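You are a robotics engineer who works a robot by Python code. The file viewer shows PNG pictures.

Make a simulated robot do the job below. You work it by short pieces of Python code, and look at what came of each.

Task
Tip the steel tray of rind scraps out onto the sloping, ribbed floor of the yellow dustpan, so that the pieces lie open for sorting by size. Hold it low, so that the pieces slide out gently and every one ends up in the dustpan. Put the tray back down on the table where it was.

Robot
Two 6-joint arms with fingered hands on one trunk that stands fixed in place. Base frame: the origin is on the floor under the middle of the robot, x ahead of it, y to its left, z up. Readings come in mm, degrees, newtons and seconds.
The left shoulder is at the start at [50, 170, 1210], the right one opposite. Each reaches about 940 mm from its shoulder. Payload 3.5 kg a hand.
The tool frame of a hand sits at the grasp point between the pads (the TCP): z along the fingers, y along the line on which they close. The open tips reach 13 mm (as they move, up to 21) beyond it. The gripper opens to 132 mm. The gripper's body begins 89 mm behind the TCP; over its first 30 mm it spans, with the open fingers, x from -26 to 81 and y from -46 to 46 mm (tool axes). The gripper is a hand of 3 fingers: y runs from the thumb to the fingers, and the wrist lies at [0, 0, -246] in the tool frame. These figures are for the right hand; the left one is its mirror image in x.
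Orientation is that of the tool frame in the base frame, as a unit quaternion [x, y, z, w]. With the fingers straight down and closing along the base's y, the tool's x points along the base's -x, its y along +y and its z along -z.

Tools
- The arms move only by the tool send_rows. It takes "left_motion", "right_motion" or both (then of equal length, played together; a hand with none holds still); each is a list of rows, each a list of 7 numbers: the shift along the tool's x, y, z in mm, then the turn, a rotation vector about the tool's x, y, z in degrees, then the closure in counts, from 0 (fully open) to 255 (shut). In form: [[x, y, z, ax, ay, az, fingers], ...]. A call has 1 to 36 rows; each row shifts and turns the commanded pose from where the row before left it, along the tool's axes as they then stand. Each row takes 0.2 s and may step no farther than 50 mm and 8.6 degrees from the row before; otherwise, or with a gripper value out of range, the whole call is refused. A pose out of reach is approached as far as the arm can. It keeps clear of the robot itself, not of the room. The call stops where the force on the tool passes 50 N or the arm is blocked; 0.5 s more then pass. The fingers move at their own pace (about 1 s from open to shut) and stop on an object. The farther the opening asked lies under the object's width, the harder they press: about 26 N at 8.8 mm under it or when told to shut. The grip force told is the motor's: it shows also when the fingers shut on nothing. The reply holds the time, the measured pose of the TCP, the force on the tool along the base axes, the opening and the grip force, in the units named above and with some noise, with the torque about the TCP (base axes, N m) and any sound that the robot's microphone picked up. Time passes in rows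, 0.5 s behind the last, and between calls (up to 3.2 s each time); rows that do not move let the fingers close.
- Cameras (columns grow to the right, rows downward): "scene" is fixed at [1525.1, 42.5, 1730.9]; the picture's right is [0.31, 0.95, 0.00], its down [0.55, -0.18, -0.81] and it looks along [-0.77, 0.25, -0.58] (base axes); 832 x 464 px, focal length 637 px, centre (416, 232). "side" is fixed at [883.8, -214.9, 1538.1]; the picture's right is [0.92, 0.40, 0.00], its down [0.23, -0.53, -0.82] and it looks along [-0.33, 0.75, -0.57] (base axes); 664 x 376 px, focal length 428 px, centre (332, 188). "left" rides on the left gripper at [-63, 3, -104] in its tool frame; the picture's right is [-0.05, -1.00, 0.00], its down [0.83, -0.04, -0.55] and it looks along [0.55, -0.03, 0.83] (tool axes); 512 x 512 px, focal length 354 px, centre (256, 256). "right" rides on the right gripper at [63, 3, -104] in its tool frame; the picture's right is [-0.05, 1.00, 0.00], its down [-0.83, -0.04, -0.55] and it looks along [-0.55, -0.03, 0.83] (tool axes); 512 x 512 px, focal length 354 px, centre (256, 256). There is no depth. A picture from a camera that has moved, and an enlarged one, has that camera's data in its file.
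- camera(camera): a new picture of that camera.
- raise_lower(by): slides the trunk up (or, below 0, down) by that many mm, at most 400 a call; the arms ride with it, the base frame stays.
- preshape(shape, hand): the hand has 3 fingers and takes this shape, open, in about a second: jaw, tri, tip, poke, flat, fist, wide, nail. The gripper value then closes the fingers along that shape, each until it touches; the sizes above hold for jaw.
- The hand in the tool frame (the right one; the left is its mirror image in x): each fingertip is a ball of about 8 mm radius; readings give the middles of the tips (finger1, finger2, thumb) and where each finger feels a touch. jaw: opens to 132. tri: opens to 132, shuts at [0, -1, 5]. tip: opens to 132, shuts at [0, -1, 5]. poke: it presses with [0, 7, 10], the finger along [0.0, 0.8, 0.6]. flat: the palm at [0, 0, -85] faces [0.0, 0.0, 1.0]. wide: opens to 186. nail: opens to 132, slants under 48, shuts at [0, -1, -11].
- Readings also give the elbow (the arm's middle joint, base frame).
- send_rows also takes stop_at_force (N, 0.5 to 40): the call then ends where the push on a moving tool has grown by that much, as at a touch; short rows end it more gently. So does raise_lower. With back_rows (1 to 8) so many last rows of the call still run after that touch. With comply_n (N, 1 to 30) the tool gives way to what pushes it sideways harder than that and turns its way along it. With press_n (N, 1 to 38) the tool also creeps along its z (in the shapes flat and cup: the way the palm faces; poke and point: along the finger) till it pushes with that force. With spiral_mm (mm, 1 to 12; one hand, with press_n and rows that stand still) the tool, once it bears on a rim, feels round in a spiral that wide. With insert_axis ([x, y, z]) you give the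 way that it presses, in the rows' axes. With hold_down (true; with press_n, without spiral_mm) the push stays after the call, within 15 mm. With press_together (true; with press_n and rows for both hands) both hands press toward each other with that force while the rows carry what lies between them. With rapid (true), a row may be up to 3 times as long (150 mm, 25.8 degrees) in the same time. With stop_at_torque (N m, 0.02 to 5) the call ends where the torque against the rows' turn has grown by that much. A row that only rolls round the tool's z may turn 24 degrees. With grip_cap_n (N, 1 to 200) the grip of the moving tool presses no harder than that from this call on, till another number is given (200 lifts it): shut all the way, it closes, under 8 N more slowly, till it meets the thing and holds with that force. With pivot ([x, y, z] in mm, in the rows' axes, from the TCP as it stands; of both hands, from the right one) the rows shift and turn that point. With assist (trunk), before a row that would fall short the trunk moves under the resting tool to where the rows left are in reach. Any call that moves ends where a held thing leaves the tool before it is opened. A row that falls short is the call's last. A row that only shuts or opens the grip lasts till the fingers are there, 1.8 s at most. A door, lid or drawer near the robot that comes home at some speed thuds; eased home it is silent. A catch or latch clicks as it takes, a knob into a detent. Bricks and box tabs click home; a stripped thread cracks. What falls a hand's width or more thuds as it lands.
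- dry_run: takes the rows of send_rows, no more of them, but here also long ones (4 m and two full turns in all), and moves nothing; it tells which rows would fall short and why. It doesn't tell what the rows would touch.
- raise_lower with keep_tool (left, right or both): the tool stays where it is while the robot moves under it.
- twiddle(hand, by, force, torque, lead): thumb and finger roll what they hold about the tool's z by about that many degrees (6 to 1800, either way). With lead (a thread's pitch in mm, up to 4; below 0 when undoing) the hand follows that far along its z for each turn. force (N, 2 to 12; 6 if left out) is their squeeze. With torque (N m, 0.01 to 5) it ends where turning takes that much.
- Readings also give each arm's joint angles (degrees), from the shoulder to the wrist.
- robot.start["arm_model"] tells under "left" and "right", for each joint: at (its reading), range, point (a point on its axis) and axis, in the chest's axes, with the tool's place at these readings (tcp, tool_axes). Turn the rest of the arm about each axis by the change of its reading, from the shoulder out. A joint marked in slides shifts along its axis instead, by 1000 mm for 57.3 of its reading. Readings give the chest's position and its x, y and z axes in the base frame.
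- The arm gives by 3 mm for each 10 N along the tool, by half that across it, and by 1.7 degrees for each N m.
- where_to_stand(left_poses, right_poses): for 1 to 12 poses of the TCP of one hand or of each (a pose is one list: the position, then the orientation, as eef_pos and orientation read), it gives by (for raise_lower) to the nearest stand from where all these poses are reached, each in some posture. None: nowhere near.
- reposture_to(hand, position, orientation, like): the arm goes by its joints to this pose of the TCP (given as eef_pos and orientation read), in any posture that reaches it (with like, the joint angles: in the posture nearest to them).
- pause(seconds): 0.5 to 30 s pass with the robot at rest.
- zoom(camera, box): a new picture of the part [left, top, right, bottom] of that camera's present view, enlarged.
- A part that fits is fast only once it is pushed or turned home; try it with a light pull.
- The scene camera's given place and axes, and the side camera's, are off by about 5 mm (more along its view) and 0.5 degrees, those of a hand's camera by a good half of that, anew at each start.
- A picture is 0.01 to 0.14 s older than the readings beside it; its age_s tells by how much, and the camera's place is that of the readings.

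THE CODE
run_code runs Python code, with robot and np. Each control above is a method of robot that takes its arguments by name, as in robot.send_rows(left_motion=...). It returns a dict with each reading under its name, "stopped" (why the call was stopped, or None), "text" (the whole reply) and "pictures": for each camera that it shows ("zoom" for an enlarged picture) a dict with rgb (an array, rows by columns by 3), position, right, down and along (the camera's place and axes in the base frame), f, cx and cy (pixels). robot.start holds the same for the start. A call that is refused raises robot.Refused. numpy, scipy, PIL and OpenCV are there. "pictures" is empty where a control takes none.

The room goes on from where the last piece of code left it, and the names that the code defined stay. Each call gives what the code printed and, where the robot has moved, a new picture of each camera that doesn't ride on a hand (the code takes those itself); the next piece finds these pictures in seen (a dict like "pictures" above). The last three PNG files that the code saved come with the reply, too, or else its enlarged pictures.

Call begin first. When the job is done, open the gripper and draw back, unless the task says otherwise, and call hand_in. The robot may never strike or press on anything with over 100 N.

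Request:
begin()

```text
The code runs in /workdir/runs/start0.
t: 0.0
left_eef_pos: [456.8, 526.7, 1221.3]
left_orientation: [0.0, 1.0, 0.002, 0.002]
left_force: [-0.3, 0.3, -0.2]
left_torque: [-0.02, 0.0, -0.01]
left_gripper_width: 131.8
left_grasp_force: 0.1
left_shape: jaw
left_fingertips: [[-11.5, 74.1, 5.2], [11.9, 73.7, 5.4], [0.2, -75.4, 4.6]]
left_joint angles: [41.1, 115.5, 0.0, 10.2, 0.0, -115.2, 48.9]
left_elbow: [387.1, 463.8, 1422.2]
right_eef_pos: [601.6, 89.9, 1251.4]
right_orientation: [0.0, 1.0, 0.0, 0.001]
right_force: [-0.6, 0.3, 0.8]
right_torque: [-0.04, 0.02, -0.01]
right_gripper_width: 131.9
right_grasp_force: 0.1
right_shape: jaw
right_fingertips: [[12.0, 73.6, 5.1], [-12.1, 74.2, 4.8], [-0.4, -74.9, 3.6]]
right_joint angles: [-25.2, 115.4, 0.0, 14.5, 0.0, -115.2, -64.8]
right_elbow: [517.9, 49.1, 1453.3]
trunk travel left (down, up): [-695.0, 15.0]
chest position: [-1.3, 0.1, 1210.1]
chest axes: [[1.0, 0.0, -0.0001], [0.0, 1.0, -0.0007], [0.0001, 0.0007, 1.0]]
at 0 s; pictures: scene, side
```

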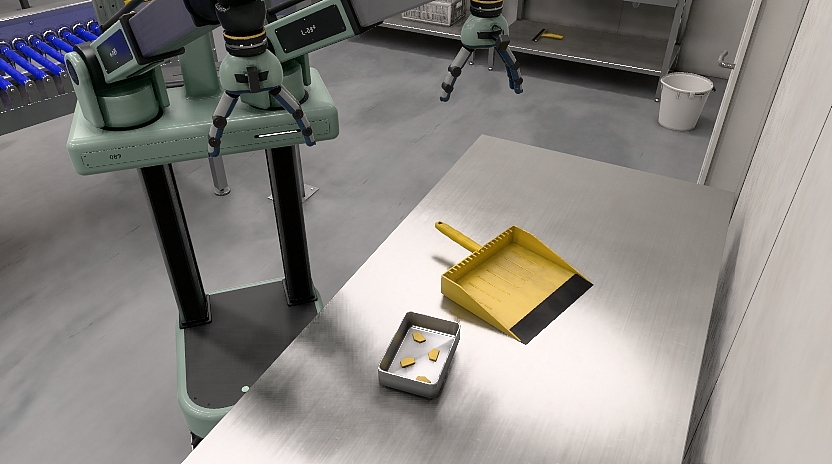

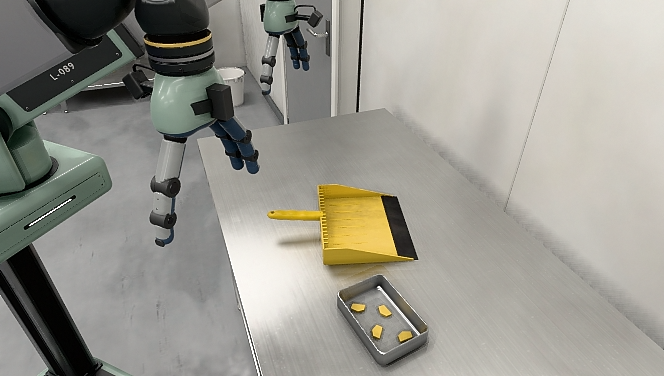

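```python
from PIL import Image
import numpy as np, json
print(robot.start.keys())
print(json.dumps(robot.start['arm_model'],default=lambda o: np.array(o).tolist()))
def save(p,name):
    Image.fromarray(np.asarray(p['rgb']).astype('uint8')).save(name)
Z1=robot.zoom(camera='scene',box=[360,200,620,410])['pictures']['zoom']
Z2=robot.zoom(camera='side',box=[250,165,460,376])['pictures']['zoom']
save(Z1,'z1.png');save(Z2,'z2.png')
R0=robot.camera(camera='right')['pictures']['right']; save(R0,'r0.png')
for p in (Z1,Z2,R0): print({k:v for k,v in p.items() if k!='rgb'}, p['rgb'].shape)
```

```text
dict_keys(['stopped', 'text', 't', 'left_eef_pos', 'left_orientation', 'left_force', 'left_torque', 'left_gripper_width', 'left_grasp_force', 'left_shape', 'left_fingertips', 'left_joint angles', 'left_elbow', 'right_eef_pos', 'right_orientation', 'right_force', 'right_torque', 'right_gripper_width', 'right_grasp_force', 'right_shape', 'right_fingertips', 'right_joint angles', 'right_elbow', 'trunk travel left (down, up)', 'chest position', 'chest axes', 'pictures', 'arm_model'])
{"left": {"at": [41.11, 115.52, 0.0, 10.17, -0.04, -115.17, 48.87], "range": [[-107.0, 107.0], [38.0, 138.0], [0.0, 0.0], [0.0, 16.0], [-164.0, 164.0], [-115.0, 115.0], [-172.0, 172.0]], "point": [[49.9, 169.2, -129.2], [49.9, 169.1, 0.8], [253.9, 347.0, 130.2], [388.2, 464.2, 215.5], [388.2, 464.2, 215.5], [456.2, 523.5, 258.6], [456.5, 523.8, 193.6]], "axis": [[-0.0001, -0.0007, 1.0], [0.6575, -0.7535, -0.0005], [0.0, 0.0, 0.0], [0.6799, 0.593, 0.4314], [-0.6799, -0.593, -0.4314], [0.6577, -0.7533, -0.001], [-0.0044, -0.0052, 1.0]], "slides": [false, false, false, true, false, false, false], "tcp": [457.3, 524.8, 12.2], "tool_axes": [[-1.0, 0.0002, -0.0044], [0.0002, 1.0, 0.0052], [0.0044, 0.0052, -1.0]]},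 "right": {"at": [-25.21, 115.36, 0.0, 14.46, -0.01, -115.17, -64.79], "range": [[-107.0, 107.0], [38.0, 138.0], [0.0, 0.0], [0.0, 16.0], [-164.0, 164.0], [-115.0, 115.0], [-172.0, 172.0]], "point": [[49.9, -170.8, -129.4], [49.9, -170.9, 0.6], [295.1, -55.5, 129.2], [517.8, 49.2, 246.0], [517.8, 49.2, 246.0], [599.5, 87.7, 288.8], [599.8, 87.8, 223.8]], "axis": [[0.0001, 0.0007, -1.0], [0.4259, -0.9048, -0.0006], [0.0, 0.0, 0.0], [0.8175, 0.3845, 0.4287], [0.8175, 0.3845, 0.4287], [0.4258, -0.9048, -0.0005], [0.0033, 0.002, -1.0]], "slides": [false, false, false, true, false, false, false], "tcp": [600.3, 88.2, 42.5], "tool_axes": [[-1.0, 0.0001, -0.0033], [0.0001, 1.0, 0.002], [0.0033, 0.002, -1.0]]}}
{'position': array([1525.1,   42.5, 1730.9]), 'right': array([0.3089, 0.9511, 0.    ]), 'down': array([ 0.5544, -0.18  , -0.8126]), 'along': array([-0.7728,  0.251 , -0.5829]), 'f': 1408.4, 'cx': 252.5, 'cy': 70.7, 'age_s': 0.129} (464, 832, 3)
{'position': array([ 883.8, -214.9, 1538.1]), 'right': array([0.916 , 0.4012, 0.    ]), 'down': array([ 0.2306, -0.5264, -0.8184]), 'along': array([-0.3284,  0.7496, -0.5746]), 'f': 761.8, 'cx': 291.0, 'cy': 41.0, 'age_s': 0.11} (376, 664, 3)
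{'position': array([ 539. ,   95.2, 1353.7]), 'right': array([0.0529, 0.9985, 0.0029]), 'down': array([ 0.8291, -0.0456,  0.5573]), 'along': array([ 0.5566, -0.0272, -0.8303]), 'f': 354.5, 'cx': 256.0, 'cy': 256.0, 'age_s': 0.112} (512, 512, 3)
at 0 s; pictures: z1.png, z2.png, r0.png
```

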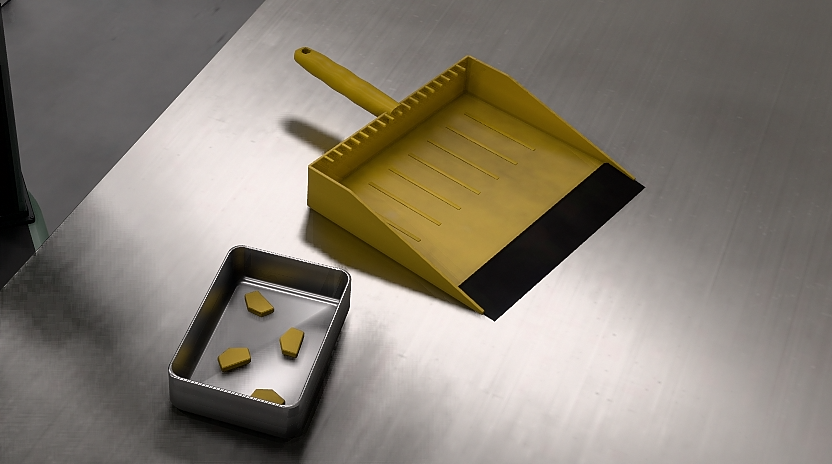

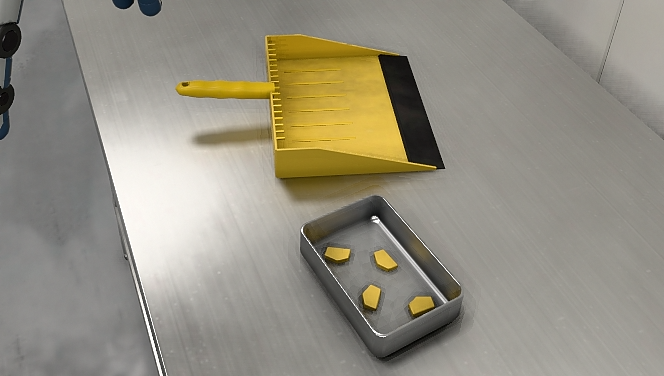

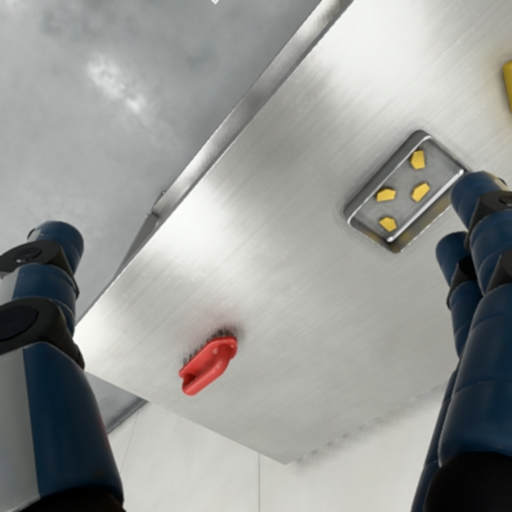

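```python
S_T=robot.zoom(camera='scene',box=[345,300,525,400])['pictures']['zoom']
D_T=robot.zoom(camera='side',box=[295,268,470,368])['pictures']['zoom']
R_T=robot.zoom(camera='right',box=[335,115,485,265])['pictures']['zoom']
save(S_T,'z1.png');save(D_T,'z2.png');save(R_T,'z3.png')
def ray(p,u,v):
    d=np.array(p['along'])+np.array(p['right'])*(u-p['cx'])/p['f']+np.array(p['down'])*(v-p['cy'])/p['f']
    return np.array(p['position'],float),d/np.linalg.norm(d)
def tri(*obs):
    A=np.zeros((3,3));b=np.zeros(3);rs=[]
    for p,u,v in obs:
        o,d=ray(p,u,v);M=np.eye(3)-np.outer(d,d);A+=M;b+=M@o;rs.append((o,M))
    x=np.linalg.solve(A,b)
    return x.round(1),[round(float(np.linalg.norm(M@(x-o))),1) for o,M in rs]
def onz(p,u,v,z):
    o,d=ray(p,u,v);return (o+d*(z-o[2])/d[2]).round(1)
def proj(p,x):
    d=np.array(x)-p['position'];z=d@p['along']
    return np.array([p['cx']+p['f']*(d@p['right'])/z,p['cy']+p['f']*(d@p['down'])/z])
for n,a,b in [('lipR',(494,321),(445,168)),('lipL',(645,187),(407,56)),('backtopR',(309,166),(275,150)),('backtopL',(468,56),(266,36)),('backbotR',(308,206),(277,178)),('handle',(305,50),(184,85)),
   ('p1',(259,301),(338,253)),('p2',(292,341),(386,259)),('p3',(234,357),(372,295))]:
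    print(n,tri((Z1,*a),(Z2,*b)))
```

```text
lipR (array([782.3, 498.5, 858.4]), [2.5, 2.5])
lipL (array([669.4, 711.1, 858.7]), [3.6, 3.6])
backtopR (array([593.6, 398.2, 905.4]), [3.2, 3.2])
backtopL (array([481.7, 610.2, 907.3]), [3.5, 3.5])
backbotR (array([596.1, 397.4, 859.5]), [3.0, 3.0])
handle (array([438.7, 449.4, 920.1]), [4.3, 4.3])
p1 (array([708.8, 311.9, 869.3]), [3.0, 3.0])
p2 (array([760.1, 324.2, 869.2]), [2.1, 2.1])
p3 (array([761.2, 273.9, 868.8]), [1.6, 1.6])
at 0 s; pictures: z1.png, z2.png, z3.png
```

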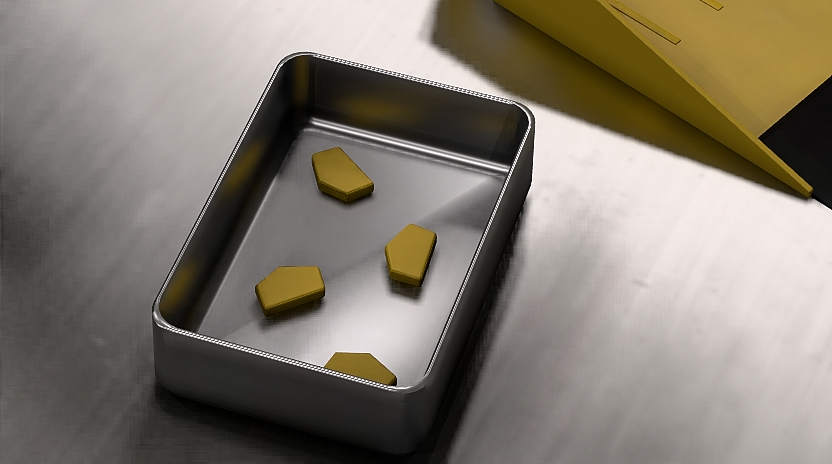

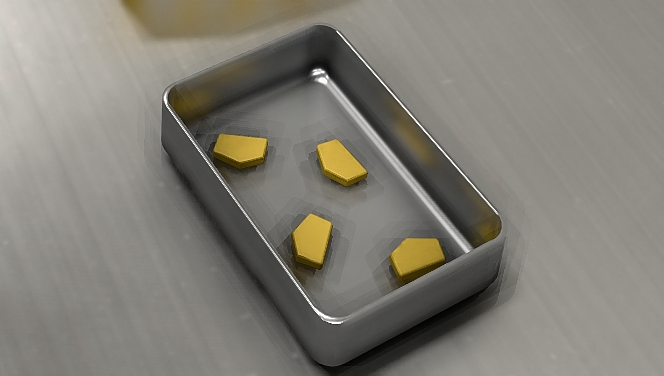

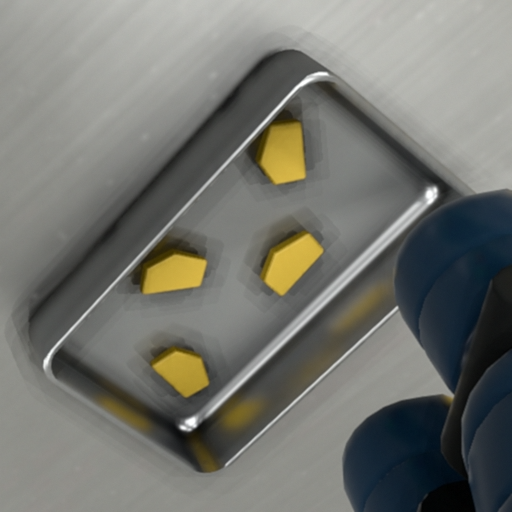

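```python
pcs={'p1':((341,171),(240,147),(281,150)),'p2':((411,251),(342,159),(292,262)),'p3':((290,286),(313,237),(173,273))}
for n,(a,b,c) in pcs.items():
    print(n,tri((S_T,*a),(D_T,*b),(R_T,*c)),tri((S_T,*a),(R_T,*c)),tri((D_T,*b),(R_T,*c)))
print('p4',tri((D_T,417,256),(R_T,181,371)))
cs={'A':((291,56),(166,93),(322,75)),'B':((529,107),(329,26),None),'C':((421,391),(502,227),(208,471)),'D':((155,315),(329,320),(47,367))}
for n,(a,b,c) in cs.items():
    print(n,tri((S_T,*a),(D_T,*b)), tri((S_T,*a),(D_T,*b),(R_T,*c)) if c else '')
```

```text
p1 (array([711.1, 310.3, 871.7]), [2.7, 3.5, 1.6]) (array([711.9, 311.2, 874. ]), [1.0, 1.0]) (array([711.4, 308.9, 871.4]), [2.3, 2.3])
p2 (array([761.2, 324. , 871.6]), [1.7, 3.2, 1.8]) (array([761.5, 324.8, 873.6]), [0.1, 0.1]) (array([761.7, 324.1, 869.8]), [2.4, 2.4])
p3 (array([763.2, 273.4, 871.2]), [1.3, 3.4, 2.4]) (array([763.9, 274.4, 873.3]), [0.4, 0.4]) (array([763.6, 273.3, 870.2]), [2.8, 2.8])
p4 (array([813.1, 284.7, 868.4]), [3.0, 3.0])
A (array([669.9, 303.2, 900.4]), [2.2, 2.2]) (array([672.1, 303.1, 903.5]), [1.2, 3.9, 3.1])
B (array([730.7, 383.3, 900.7]), [4.4, 4.4]) 
C (array([846.5, 297.6, 892.4]), [1.9, 1.9]) (array([849.1, 295.5, 897. ]), [2.1, 3.3, 1.9])
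D (array([787.3, 212.9, 899.1]), [2.3, 2.3]) (array([789. , 213.8, 901.8]), [1.2, 4.3, 3.7])
at 0 s; pictures: none, as the robot has not moved
```

```python
from scipy.spatial.transform import Rotation as Rot, Slerp
from scipy.optimize import least_squares
SC=robot.start['pictures']['scene']; SD=robot.start['pictures']['side']
for uv in [(482,134),(738,193),(182,462),(330,300),(690,440)]: print('scene',uv,onz(SC,*uv,860))
for uv in [(197,139),(386,108),(258,374),(660,345)]: print('side',uv,onz(SD,*uv,860))
print('brush',onz(R0,208,362,880), 'corner',onz(R0,285,463,860))
AM=robot.start['arm_model']
def fk(hand,q,chest):
    m=AM[hand];R=np.eye(3);t=np.zeros(3);pts=[]
    for i in range(7):
        a=np.array(m['axis'][i],float);p=np.array(m['point'][i],float);dq=q[i]-m['at'][i]
        pts.append(R@p+t+chest)
        if np.linalg.norm(a)<.5: continue
        a/=np.linalg.norm(a)
        if m['slides'][i]: t=t+R@a*dq*1000/57.3
        else:
            Ri=Rot.from_rotvec(a*np.radians(dq)).as_matrix(); t=t+R@(p-Ri@p); R=R@Ri
    return R@np.array(m['tcp'])+t+chest, R@np.array(m['tool_axes']).T, pts
def ik(hand,p,R,chest,q0):
    idx=[0,1,3,4,5,6]
    def f(x):
        q=np.zeros(7);q[idx]=x;pp,RR,_=fk(hand,q,chest)
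        return np.r_[pp-p,200*Rot.from_matrix(RR@R.T).as_rotvec()]
    s=least_squares(f,np.array(q0,float)[idx]);q=np.zeros(7);q[idx]=s.x
    return q
def frame(head,pitch,roll=0):
    # tool z with heading/pitch(down); roll 0: tool x points down/back (left camera on top)
    h,e=np.radians([head,pitch])
    z=np.array([np.cos(h)*np.cos(e),np.sin(h)*np.cos(e),-np.sin(e)]);y=np.array([-np.sin(h),np.cos(h),0]);x=np.cross(y,z)
    return np.c_[x,y,z]@Rot.from_euler('z',roll,degrees=True).as_matrix()
last=robot.start
def pose(hand,r=None):
    r=r or last
    return np.array(r[hand+'_eef_pos'],float),Rot.from_quat(r[hand+'_orientation']).as_matrix()
def mkrows(p0,R0_,way,g,step=25,astep=5):
    rows=[];p,R=p0,R0_
    for (p1,R1) in way:
        p1=np.array(p1,float);rv=Rot.from_matrix(R.T@R1).as_rotvec()
        n=max(1,int(np.ceil(max(np.linalg.norm(p1-p)/step,np.degrees(np.linalg.norm(rv))/astep)-1e-6)))
        dp=(p1-p)/n;dR=Rot.from_rotvec(rv/n).as_matrix()
        for i in range(n):
            rows.append([*map(float,R.T@dp),*map(float,np.degrees(rv/n)),g]);R=R@dR
        p=p1
    return rows
def show(r,hand='left'):
    p,R=pose(hand,r)
    print('t',r['t'],'stop',r['stopped'],'p',p,'z',R[:,2].round(3),'y',R[:,1].round(3),'F',r[hand+'_force'],'T',r[hand+'_torque'],'w',r[hand+'_gripper_width'],'gf',r[hand+'_grasp_force'],'q',r[hand+'_joint angles'],'chest',r['chest position'])
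def go(hand,way,g,step=25,astep=5,dry=False,**kw):
    global last
    rows=mkrows(*pose(hand),way,g,step,astep)
    if dry:
        print(len(rows),robot.dry_run(**{hand+'_motion':rows[:36]})['text']);return
    for i in range(0,len(rows),36):
        last=robot.send_rows(**{hand+'_motion':rows[i:i+36]},**kw)
        if last['stopped']: break
    show(last,hand)
    for l in last['text'].split('\n'):
        if any(k in l.lower() for k in ('sound','heard','short','thud','touch')): print('   ',l)
    return last
ch=np.array([-1.3,0.1,1210.1])
print(frame(0,90))
q=robot.start['left_joint angles']
for p,R in [((620,545,1080),frame(28,60)),((750,300,1080),frame(30,60))]:
    q=ik('left',np.array(p),R,ch,q);print(q.round(1))
```

```text
scene (482, 134) [-45.8 759.7 860. ]
scene (738, 193) [ 462.3 1255.3  860. ]
scene (182, 462) [ 843.  -119.6  860. ]
scene (330, 300) [542.7 177.1 860. ]
scene (690, 440) [1053.6  659.8  860. ]
side (197, 139) [-24.6 748.7 860. ]
side (386, 108) [ 472.1 1231.2  860. ]
side (258, 374) [602.1 113.8 860. ]
side (660, 345) [1239.5  454.6  860. ]
brush [1107.8  -30.4  880. ] corner [1561.4  122.5  860. ]
[[-1.000000e+00  0.000000e+00  6.123234e-17]
 [ 0.000000e+00  1.000000e+00  0.000000e+00]
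 [-6.123234e-17  0.000000e+00 -1.000000e+00]]
[ 34.5  98.3   0.    8.4   3.5 -68.6  83.1]
[  6.6  97.8   0.   10.6 -12.1 -70.3 114.7]
at 0 s; pictures: none, as the robot has not moved
```

```python
r=go('right',[((560,-260,1240),frame(-10,80))],0,step=35)
r=go('left',[((630,545,1090),frame(28,60))],0,step=25)
L1=robot.camera(camera='left')['pictures']['left'];save(L1,'l1.png')
print(L1['position'],L1['along'])
```

```text
t 2.9 stop None p [ 559.5 -259.9 1241.2] z [ 0.171 -0.031 -0.985] y [ 0.17   0.985 -0.001] F [0.0, 0.0, 0.2] T [-0.01, -0.02, 0.01] w 131.9 gf 0.1 q [10.1, 120.0, 0.0, 7.3, 0.1, -109.9, -90.3] chest [-1.4, -0.4, 1210.1]
t 5.2 stop None p [ 631.   544.6 1087.4] z [ 0.44   0.232 -0.867] y [-0.47   0.883 -0.003] F [0.9, 0.0, 0.4] T [0.0, -0.04, -0.01] w 131.8 gf 0.0 q [33.9, 99.3, 0.0, 9.0, 3.2, -69.5, 83.9] chest [0.5, -0.3, 1209.2]
[ 631.7  550.  1209. ] [-0.0434 -0.0588 -0.9973]
at 5 s; pictures: scene, side, l1.png
```

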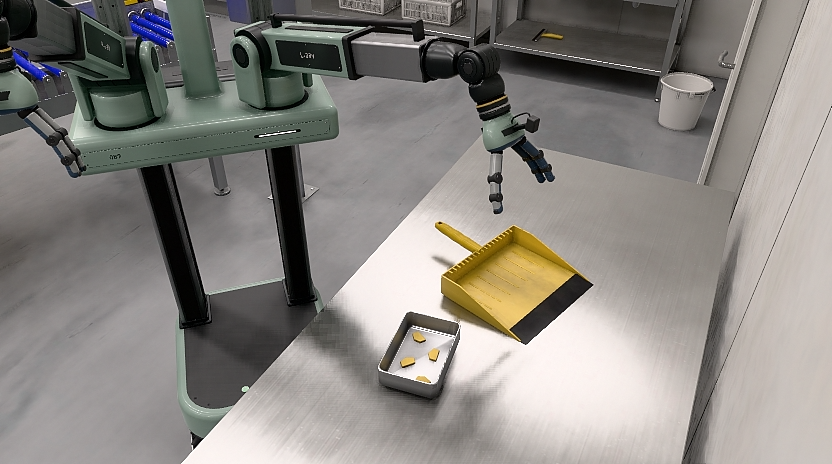

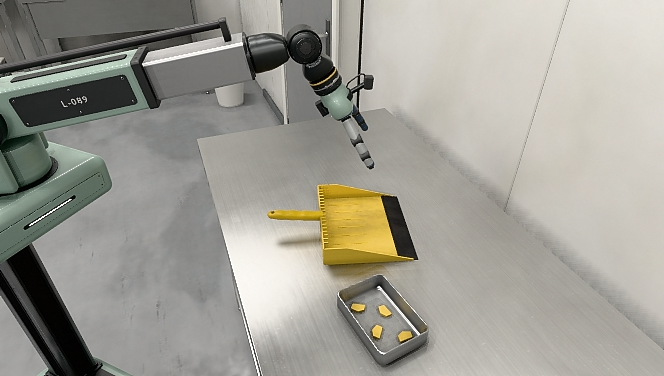

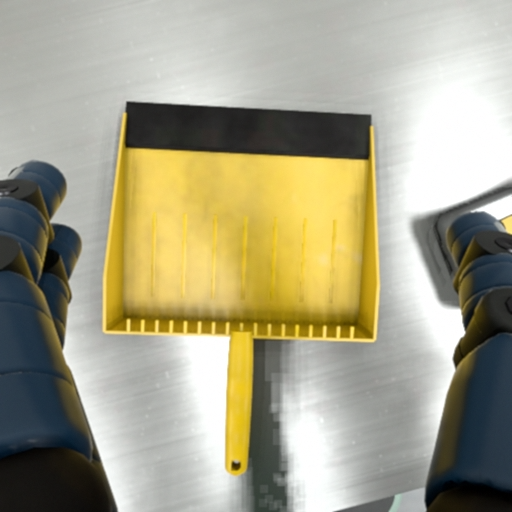

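```python
L1z=robot.zoom(camera='left',box=[90,85,390,385])['pictures']['zoom'];save(L1z,'a.png')
S_P=robot.zoom(camera='scene',box=[420,215,660,350])['pictures']['zoom'];save(S_P,'b.png')
H=robot.zoom(camera='side',box=[230,15,430,185])['pictures']['zoom'];save(H,'c.png')
```

```text
at 5 s; pictures: a.png, b.png, c.png
```

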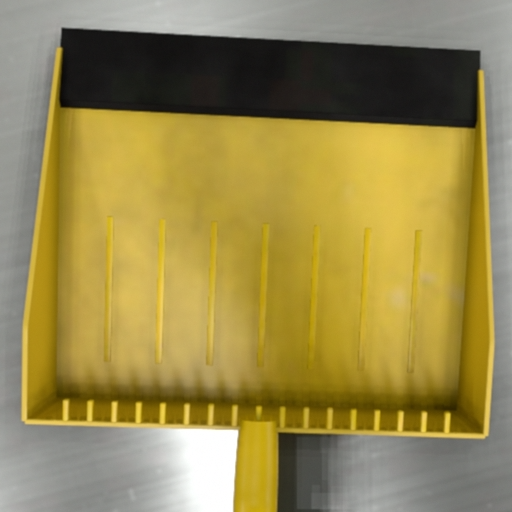

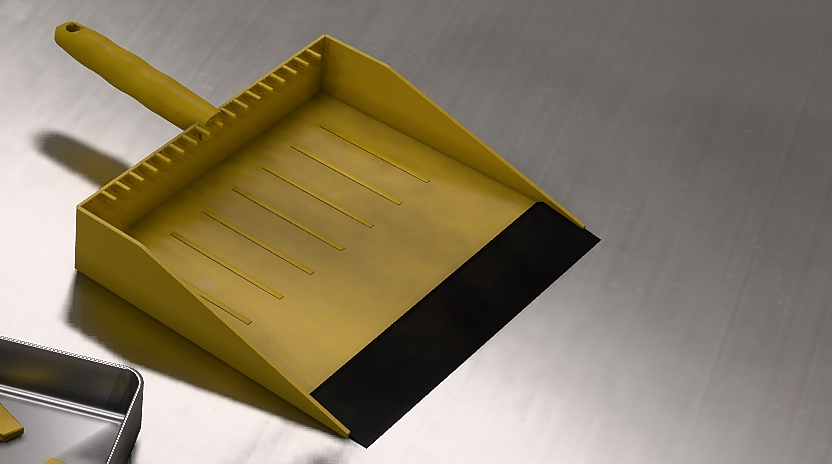

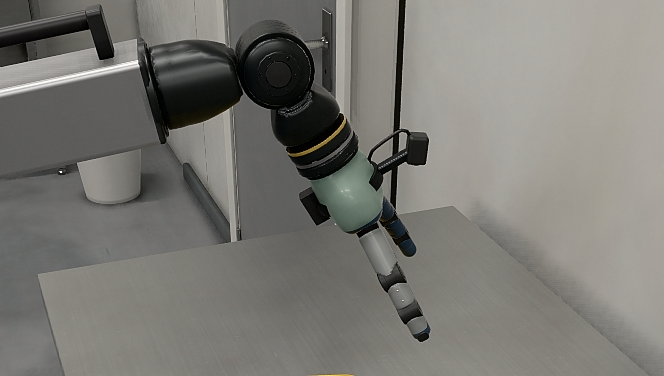

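```python
for n,a,b in [('lipL',(62,28),(601,239)),('lipR',(480,51),(366,448)),('crestL',(61,107),(541,202)),('crestR',(476,127),(309,393)),('ribL_f',(111,216),(429,181)),('ribL_b',(107,362),(321,126)),
  ('rib4_f',(266,224),(344,249)),('rib4_b',(260,366),(233,188)),('rib6_f',(368,228),(283,297)),('rib6_b',(361,371),(172,233)),('floorbackL',(56,400),(322,92)),('topL',(24,422),(326,36)),('topR',(487,437),(77,207))]:
    print(n,tri((L1z,*a),(S_P,*b)))
print('handle',tri((L1,236,465),(S_P,72,27)))
p,R=pose('left')
print('cam',proj(H,L1['position']),'tcp',proj(H,p),'wrist',proj(H,p+R@[0,0,-246]))
def toolxz(P,u,v,y=0):
    o,d=ray(P,u,v);o=R.T@(o-p);d=R.T@d;return (o+d*(y-o[1])/d[1]).round(0)
for uv in [(428,135),(426,165),(408,132),(407,163),(299,193),(318,225),(330,217),(276,62),(240,62),(272,122),(287,155),(300,175),(358,145),(345,230)]: print(uv,toolxz(H,*uv))
H2=robot.zoom(camera='scene',box=[410,35,620,220])['pictures']['zoom'];save(H2,'c.png')
```

```text
lipL (array([678.8, 704.7, 872.7]), [0.1, 0.1])
lipR (array([787.2, 500.6, 865.3]), [3.4, 3.4])
crestL (array([642.2, 683.2, 878.2]), [0.6, 0.6])
crestR (array([747.6, 483.1, 874.8]), [2.5, 2.5])
ribL_f (array([604.7, 629.1, 879.9]), [2.0, 2.0])
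ribL_b (array([533.4, 591. , 878.9]), [3.6, 3.6])
rib4_f (array([643. , 554.8, 875. ]), [3.1, 3.1])
rib4_b (array([571.7, 515.8, 874.9]), [5.5, 5.5])
rib6_f (array([669.5, 504.3, 872.7]), [4.0, 4.0])
rib6_b (array([597.5, 464.8, 872.1]), [5.4, 5.4])
floorbackL (array([502.4, 605. , 881. ]), [2.7, 2.7])
topL (array([502.7, 604.2, 925.7]), [3.5, 3.5])
topR (array([603.8, 400.9, 912. ]), [6.2, 6.2])
handle (array([452.7, 452.5, 925.8]), [8.5, 8.5])
cam [421.36179971 168.45443568] tcp [412.29062688 290.00850909] wrist [277.18549231  69.43087822]
(428, 135) [ -82.    0. -130.]
(426, 165) [ -68.    0. -107.]
(408, 132) [ -69.    0. -142.]
(407, 163) [ -55.    0. -117.]
(299, 193) [  41.    0. -143.]
(318, 225) [  43.    0. -107.]
(330, 217) [  29.    0. -108.]
(276, 62) [  -2.    0. -252.]
(240, 62) [  23.    0. -267.]
(272, 122) [  27.    0. -211.]
(287, 155) [  32.    0. -179.]
(300, 175) [  32.    0. -157.]
(358, 145) [ -26.   -0. -154.]
(345, 230) [ 24.   0. -90.]
at 5 s; pictures: c.png
```

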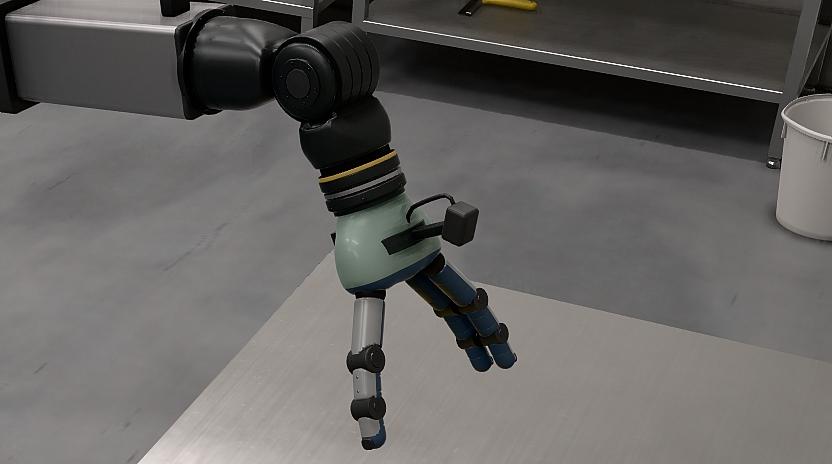

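```python
def snap(hand,name=None):
    global last
    last=robot.pause(seconds=0.5)
    r=robot.camera(camera=hand);P=dict(r['pictures'][hand]);P['tcp'],P['R']=pose(hand,last);P['hand']=hand
    if name: Image.fromarray(np.asarray(P['rgb']).astype('uint8')).resize((1024,1024),Image.BICUBIC).save(name)
    return P
LA=snap('left')
go('left',[((690,420,1080),frame(100,35))],0,step=25,astep=6) if False else None
q=ik('left',np.array((690,400,1090.)),frame(75,45),ch,last['left_joint angles']);print(q.round(1))
go('left',[((680,430,1090),frame(75,42))],0)
LB=snap('left','a.png')
go('left',[((760,300,1060),frame(53,60))],0)
LC=snap('left','b.png')
Image.fromarray(np.asarray(LA['rgb']).astype('uint8')).resize((1024,1024),Image.BICUBIC).save('c.png')
print(LA['position'],LA['along'])
```

```text
[  6.   95.1   0.   10.4 -42.2 -79.1 161.3]
t 8.5 stop None p [ 680.2  430.  1091.5] z [ 0.196  0.724 -0.661] y [-0.965  0.262 -0.   ] F [0.2, -0.4, 0.5] T [0.03, 0.04, 0.05] w 131.8 gf 0.2 q [8.0, 94.4, 0.0, 9.7, -45.2, -76.1, 161.0] chest [0.6, -0.6, 1209.2]
t 11.4 stop None p [ 758.7  300.8 1060.6] z [ 0.298  0.395 -0.869] y [-0.798  0.602 -0.   ] F [0.2, -0.2, -0.8] T [0.02, 0.0, -0.02] w 131.8 gf 0.0 q [3.1, 95.8, 0.0, 12.6, -22.8, -76.6, 141.5] chest [0.7, -0.6, 1209.2]
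[ 632.1  549.9 1208.8] [-0.0431 -0.0585 -0.9973]
at 12 s; pictures: scene, side, a.png, b.png, c.png
```

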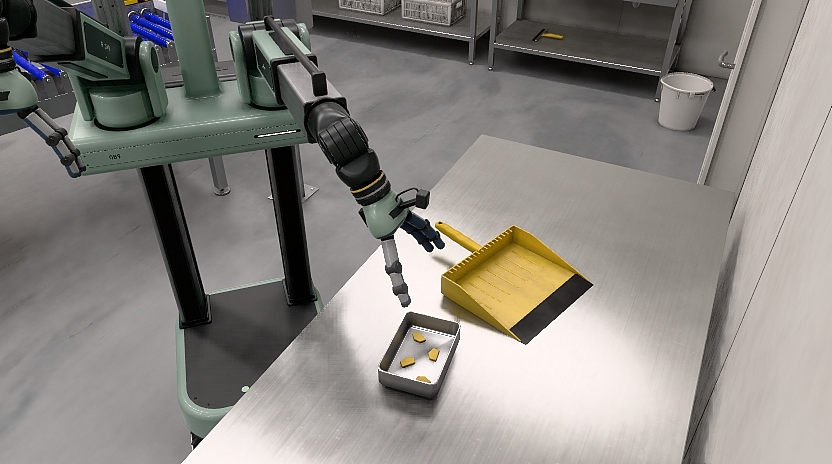

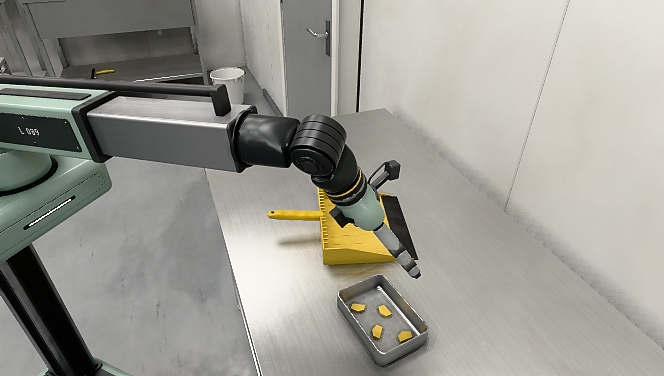

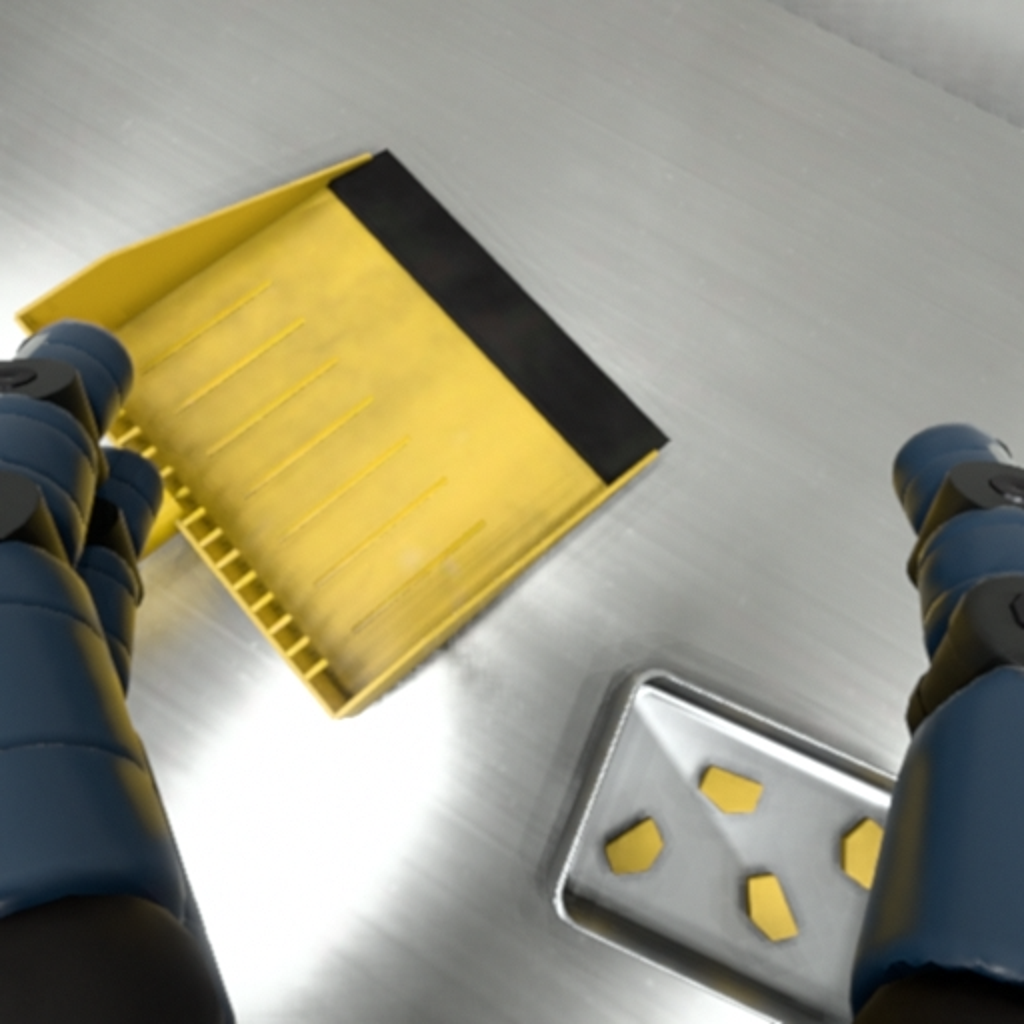

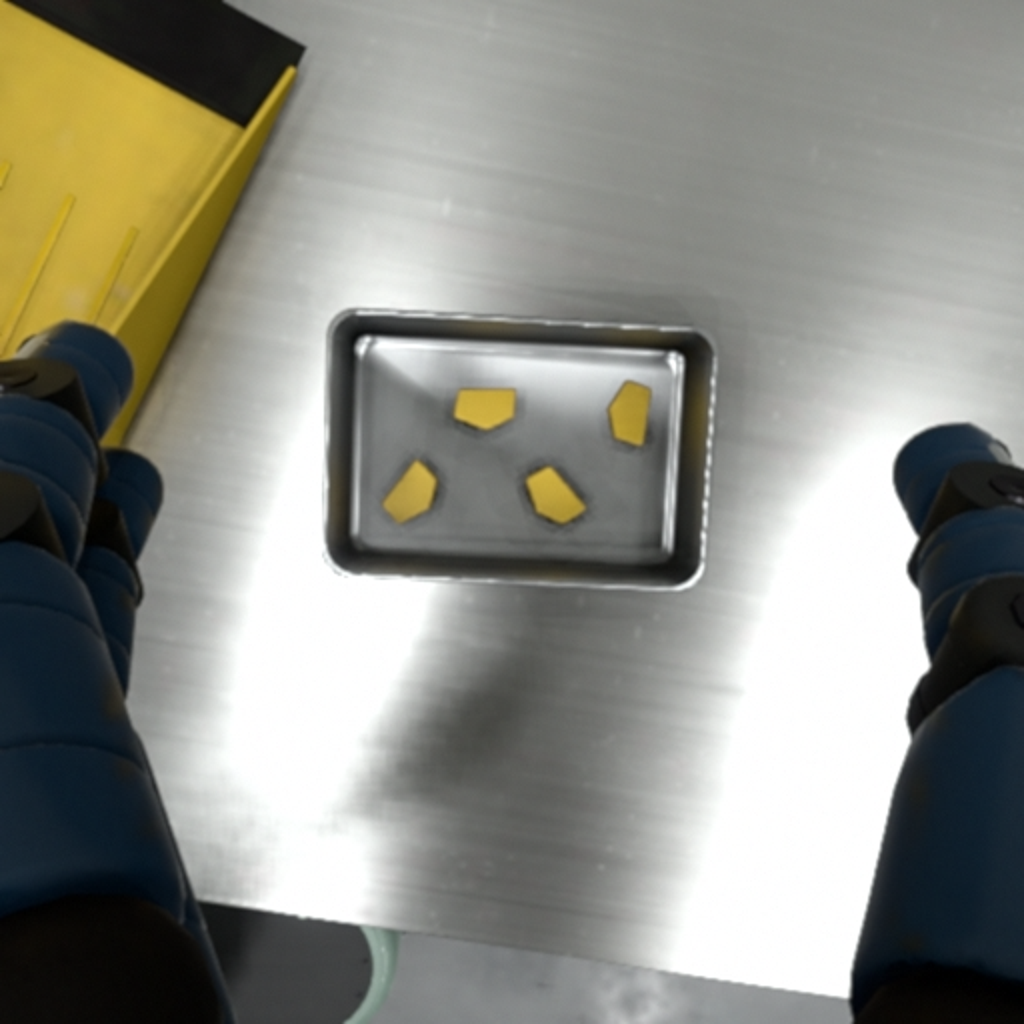

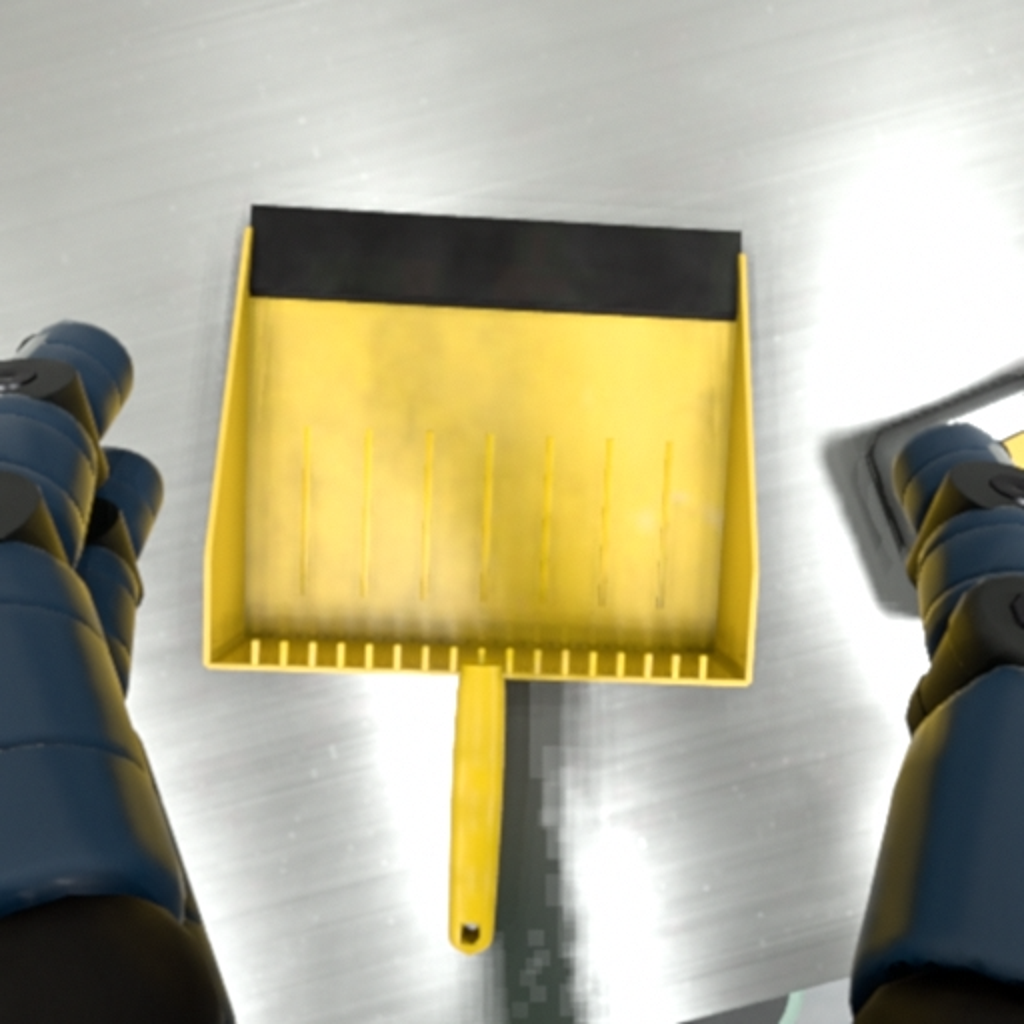

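```python
def h(P,u,v): return (P,u/2,v/2)
for P in (Z1,S_T,S_P,SC): P['cam']='scene'
for P in (Z2,D_T,SD): P['cam']='side'
for P in (R0,R_T): P['cam']='right'
for P in (LA,LB,LC): P['cam']='left'
OBS={
'lipL':[h(LA,252,205),h(LB,388,149),(S_P,601,239),(Z2,407,56)],
'lipR':[h(LA,741,231),h(LB,670,439),h(LC,306,47),(S_P,366,448),(Z2,445,168)],
'crestL':[h(LA,251,296),h(LB,328,186),(S_P,541,202),(Z2,378,55)],
'crestR':[h(LA,736,321),h(LB,609,485),h(LC,245,128),(S_P,309,393)],
'rib1f':[h(LA,308,429),h(LB,271,283),(S_P,429,181)],
'rib4f':[h(LA,490,434),h(LB,373,399),(S_P,344,249)],
'rib4b':[h(LA,485,600),h(LB,246,497),(S_P,233,188)],
'rib6f':[h(LA,610,438),h(LB,446,480),h(LC,71,196),(S_P,283,297)],
'rib6b':[h(LA,602,605),h(LB,315,585),(S_P,172,233)],
'rib7f':[h(LA,670,441),h(LB,484,522),h(LC,135,228),(S_P,250,323)],
'topL':[h(LA,205,666),h(LB,16,316),(S_P,326,36),(Z2,266,36)],
'topR':[h(LA,751,685),h(LB,338,717),(S_P,77,207),(Z2,275,150)],
'botR':[(S_P,76,270),(Z2,277,178)],
'handle':[h(LA,471,933),(S_P,72,27),(Z2,184,85)],
'p1':[(S_T,341,171),(D_T,240,147),(R_T,281,150),h(LB,635,848),h(LC,411,493)],
'p2':[(S_T,411,251),(D_T,342,159),(R_T,292,262),h(LB,731,790),h(LC,485,407)],
'p3':[(S_T,290,286),(D_T,313,237),(R_T,173,273),h(LB,771,906),h(LC,555,496)],
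'p4':[(D_T,417,256),(R_T,181,371),h(LC,630,414)],
'A':[(S_T,291,56),(D_T,166,93),(R_T,322,75),h(LB,561,915),h(LC,333,567)],
'B':[(S_T,529,107),(D_T,329,26),h(LB,643,675),h(LC,336,318)],
'C':[(S_T,421,391),(D_T,497,222),(R_T,208,471),h(LC,709,336)],
'D':[(S_T,155,315),(D_T,329,320),(R_T,47,367),h(LC,696,581)],
}
cams=['scene','side','left','right'];names=list(OBS)
def corr(P,c):
    B=np.c_[P['right'],P['down'],P['along']];B2=B@Rot.from_rotvec(np.radians(c[3:])).as_matrix()
    Q=dict(P);Q['position']=np.array(P['position'])+B@c[:3];Q['right'],Q['down'],Q['along']=B2.T;return Q
def res(x):
    C=x[:24].reshape(4,6);X=x[24:].reshape(-1,3);r=[]
    for n,xx in zip(names,X):
        for P,u,v in OBS[n]:
            Q=corr(P,C[cams.index(P['cam'])]);d=np.linalg.norm(xx-Q['position'])
            r+=list((proj(Q,xx)-(u,v))*d/P['f']/0.9)
    sig=np.array([[4,4,6,.4,.4,.4]]*2+[[2,2,2,.25,.25,.25]]*2)
    return np.r_[r,(C/sig).ravel()]
x0=np.r_[np.zeros(24),np.concatenate([tri(*OBS[n])[0] for n in names])]
s=least_squares(res,x0,loss='soft_l1');CC=dict(zip(cams,s.x[:24].reshape(4,6)));PT=dict(zip(names,s.x[24:].reshape(-1,3)))
print(np.sqrt(np.mean(s.fun**2)));print({k:v.round(2) for k,v in CC.items()})
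for n in names: print(n,PT[n].round(1))
def cal(P,cam): return corr(P,CC[cam])
```

```text
0.7535525468119699
{'scene': array([ 0.48,  1.94,  4.28, -0.56,  0.19, -0.03]), 'side': array([ 5.45,  0.92, -0.33, -0.14,  0.21, -0.2 ]), 'left': array([-0.84,  0.11, -0.29, -0.22,  0.02,  0.09]), 'right': array([-1.5 ,  0.52,  0.73, -0.11, -0.11, -0.04])}
lipL [680.  713.1 852.6]
lipR [792.8 501.5 852.3]
crestL [641.5 691.5 856.8]
crestR [751.4 483.  861.1]
rib1f [600.3 636.9 855.2]
rib4f [642.9 558.  855.3]
rib4b [570.1 517.8 855.9]
rib6f [671.2 505.3 856. ]
rib6b [597.2 465.6 855.4]
rib7f [685.6 478.7 855.9]
topL [490.3 614.1 898.4]
topR [604.9 399.7 899.4]
botR [605.6 400.6 851. ]
handle [447.7 453.3 909.8]
p1 [718.3 314.1 861.2]
p2 [768.5 327.4 861.9]
p3 [771.1 276.6 861.6]
p4 [820.6 287.5 861. ]
A [678.5 306.5 893. ]
B [737.7 387.6 890.8]
C [857.6 297.5 890.5]
D [797.3 216.2 893.2]
at 12 s; pictures: none, as the robot has not moved
```

```python
LCc=cal(LC,'left')
ed={'far':[(370,309),(680,326)],'near':[(360,576),(670,590)],'left':[(326,345),(324,545)],'right':[(717,360),(706,560)]}
E={k:[onz(LCc,a/2,b/2,892) for a,b in v] for k,v in ed.items()}
for k,v in E.items(): d=v[1]-v[0];print(k,v,np.degrees(np.arctan2(d[1],d[0])).round(1))
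last=robot.preshape(shape='wide',hand='left');print(last['left_gripper_width'],last['left_fingertips'])
for g in (20,40,60,90):
    last=robot.send_rows(left_motion=[[0,0,0,0,0,0,g]]*2);print(g,last['left_gripper_width'],last['left_fingertips'])
    if g==40:
        H2=robot.camera(camera='left')['pictures']['left'];save(H2,'a.png')
        H3=robot.zoom(camera='scene',box=[310,130,530,330])['pictures']['zoom'];save(H3,'b.png')
last=robot.send_rows(left_motion=[[0,0,0,0,0,0,0]]*2)
```

```text
far [array([751.2, 382.8, 892. ]), array([850.3, 307.1, 892. ])] -37.4
near [array([685.5, 297.6, 892. ]), array([787.1, 219.5, 892. ])] -37.5
left [array([728.6, 381.2, 892. ]), array([680.9, 316.4, 892. ])] -126.4
right [array([855.3, 287.2, 892. ]), array([806.5, 221.4, 892. ])] -126.6
185.6 [[-11.5, 102.2, -11.5], [12.1, 101.9, -11.8], [0.1, -100.8, -14.3]]
20 169.6 [[-11.9, 92.3, -7.0], [12.2, 93.2, -6.9], [0.3, -94.8, -9.1]]
40 155.7 [[-12.2, 85.6, -2.0], [12.0, 85.0, -2.1], [-0.1, -85.9, -2.7]]
60 137.9 [[-11.5, 77.7, 3.7], [12.0, 78.5, 2.6], [-0.1, -80.1, 1.2]]
90 119.5 [[-11.8, 68.3, 4.2], [11.5, 68.8, 4.9], [-0.4, -69.6, 3.5]]
at 20 s; pictures: scene, side, a.png, b.png
```

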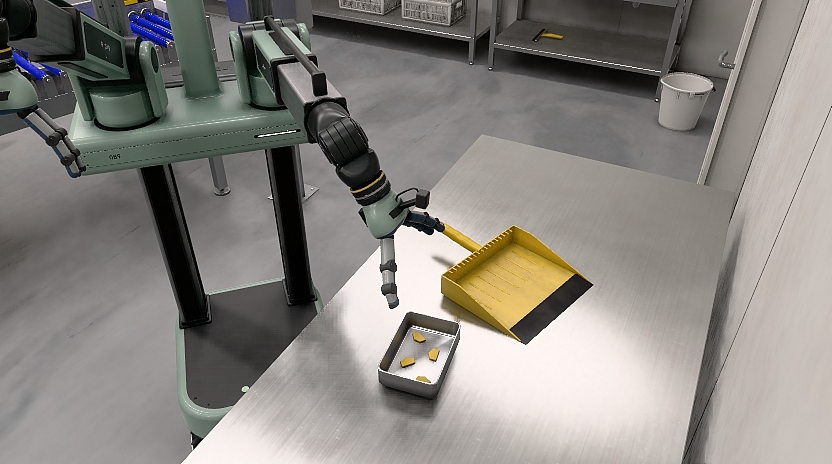

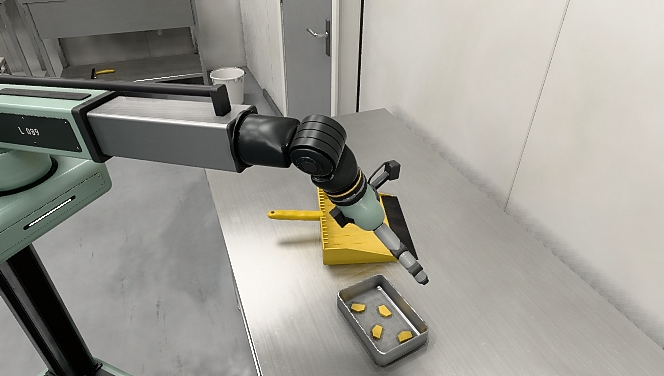

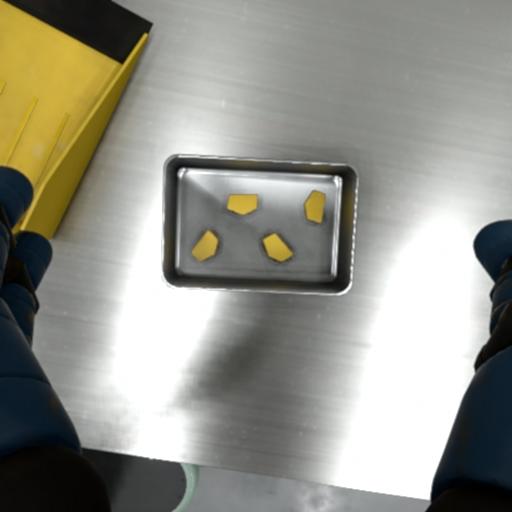

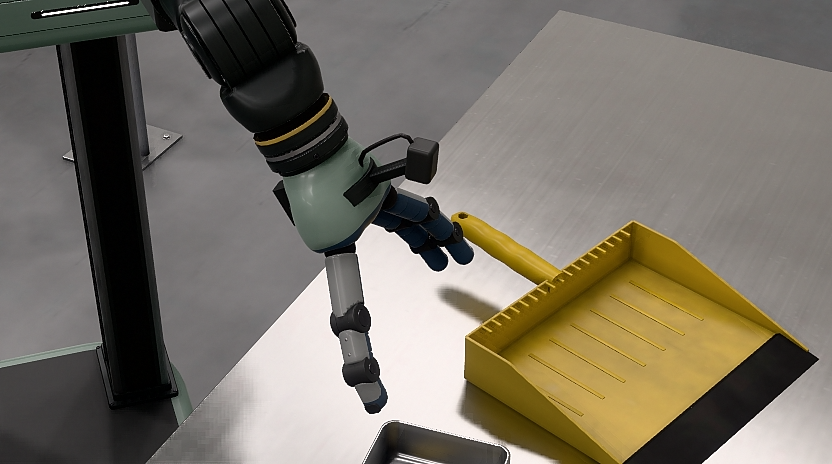

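```python
go('left',[((770,300,1060),frame(-18,60))],0)
ims=[]
for shape,g in (('wide',38),('jaw',45)):
    last=robot.preshape(shape=shape,hand='left')
    last=robot.send_rows(left_motion=[[0,0,0,0,0,0,g]]*2);print(g,last['left_gripper_width'],last['left_fingertips'])
    p,R=pose('left');c=proj(SC,p+R@[0,0,-50])
    Hh=robot.zoom(camera='scene',box=[int(c[0]-100),int(c[1]-60),int(c[0]+100),int(c[1]+60)])['pictures']['zoom'];save(Hh,shape+'.png');ims.append(Hh)
    print(R.T@(SC['position']-p))
```

```text
t 23.3 stop None p [ 770.7  298.5 1060.9] z [ 0.48  -0.154 -0.864] y [0.309 0.951 0.002] F [0.2, -0.6, -0.1] T [-0.04, 0.03, -0.04] w 185.6 gf 0.0 q [15.5, 95.9, 0.0, 11.9, 17.0, -70.8, 54.5] chest [0.7, -0.5, 1209.2]
38 155.2 [[-12.4, 86.8, -1.6], [12.0, 86.8, -2.4], [0.2, -88.5, -4.3]]
[-1024.51835433   -12.64385146  -176.95865238]
45 104.4 [[-11.6, 61.5, 5.3], [11.5, 61.8, 4.7], [-0.3, -62.6, 3.9]]
[-1024.51835433   -12.64385146  -176.95865238]
at 28 s; pictures: scene, side, wide.png, jaw.png
```

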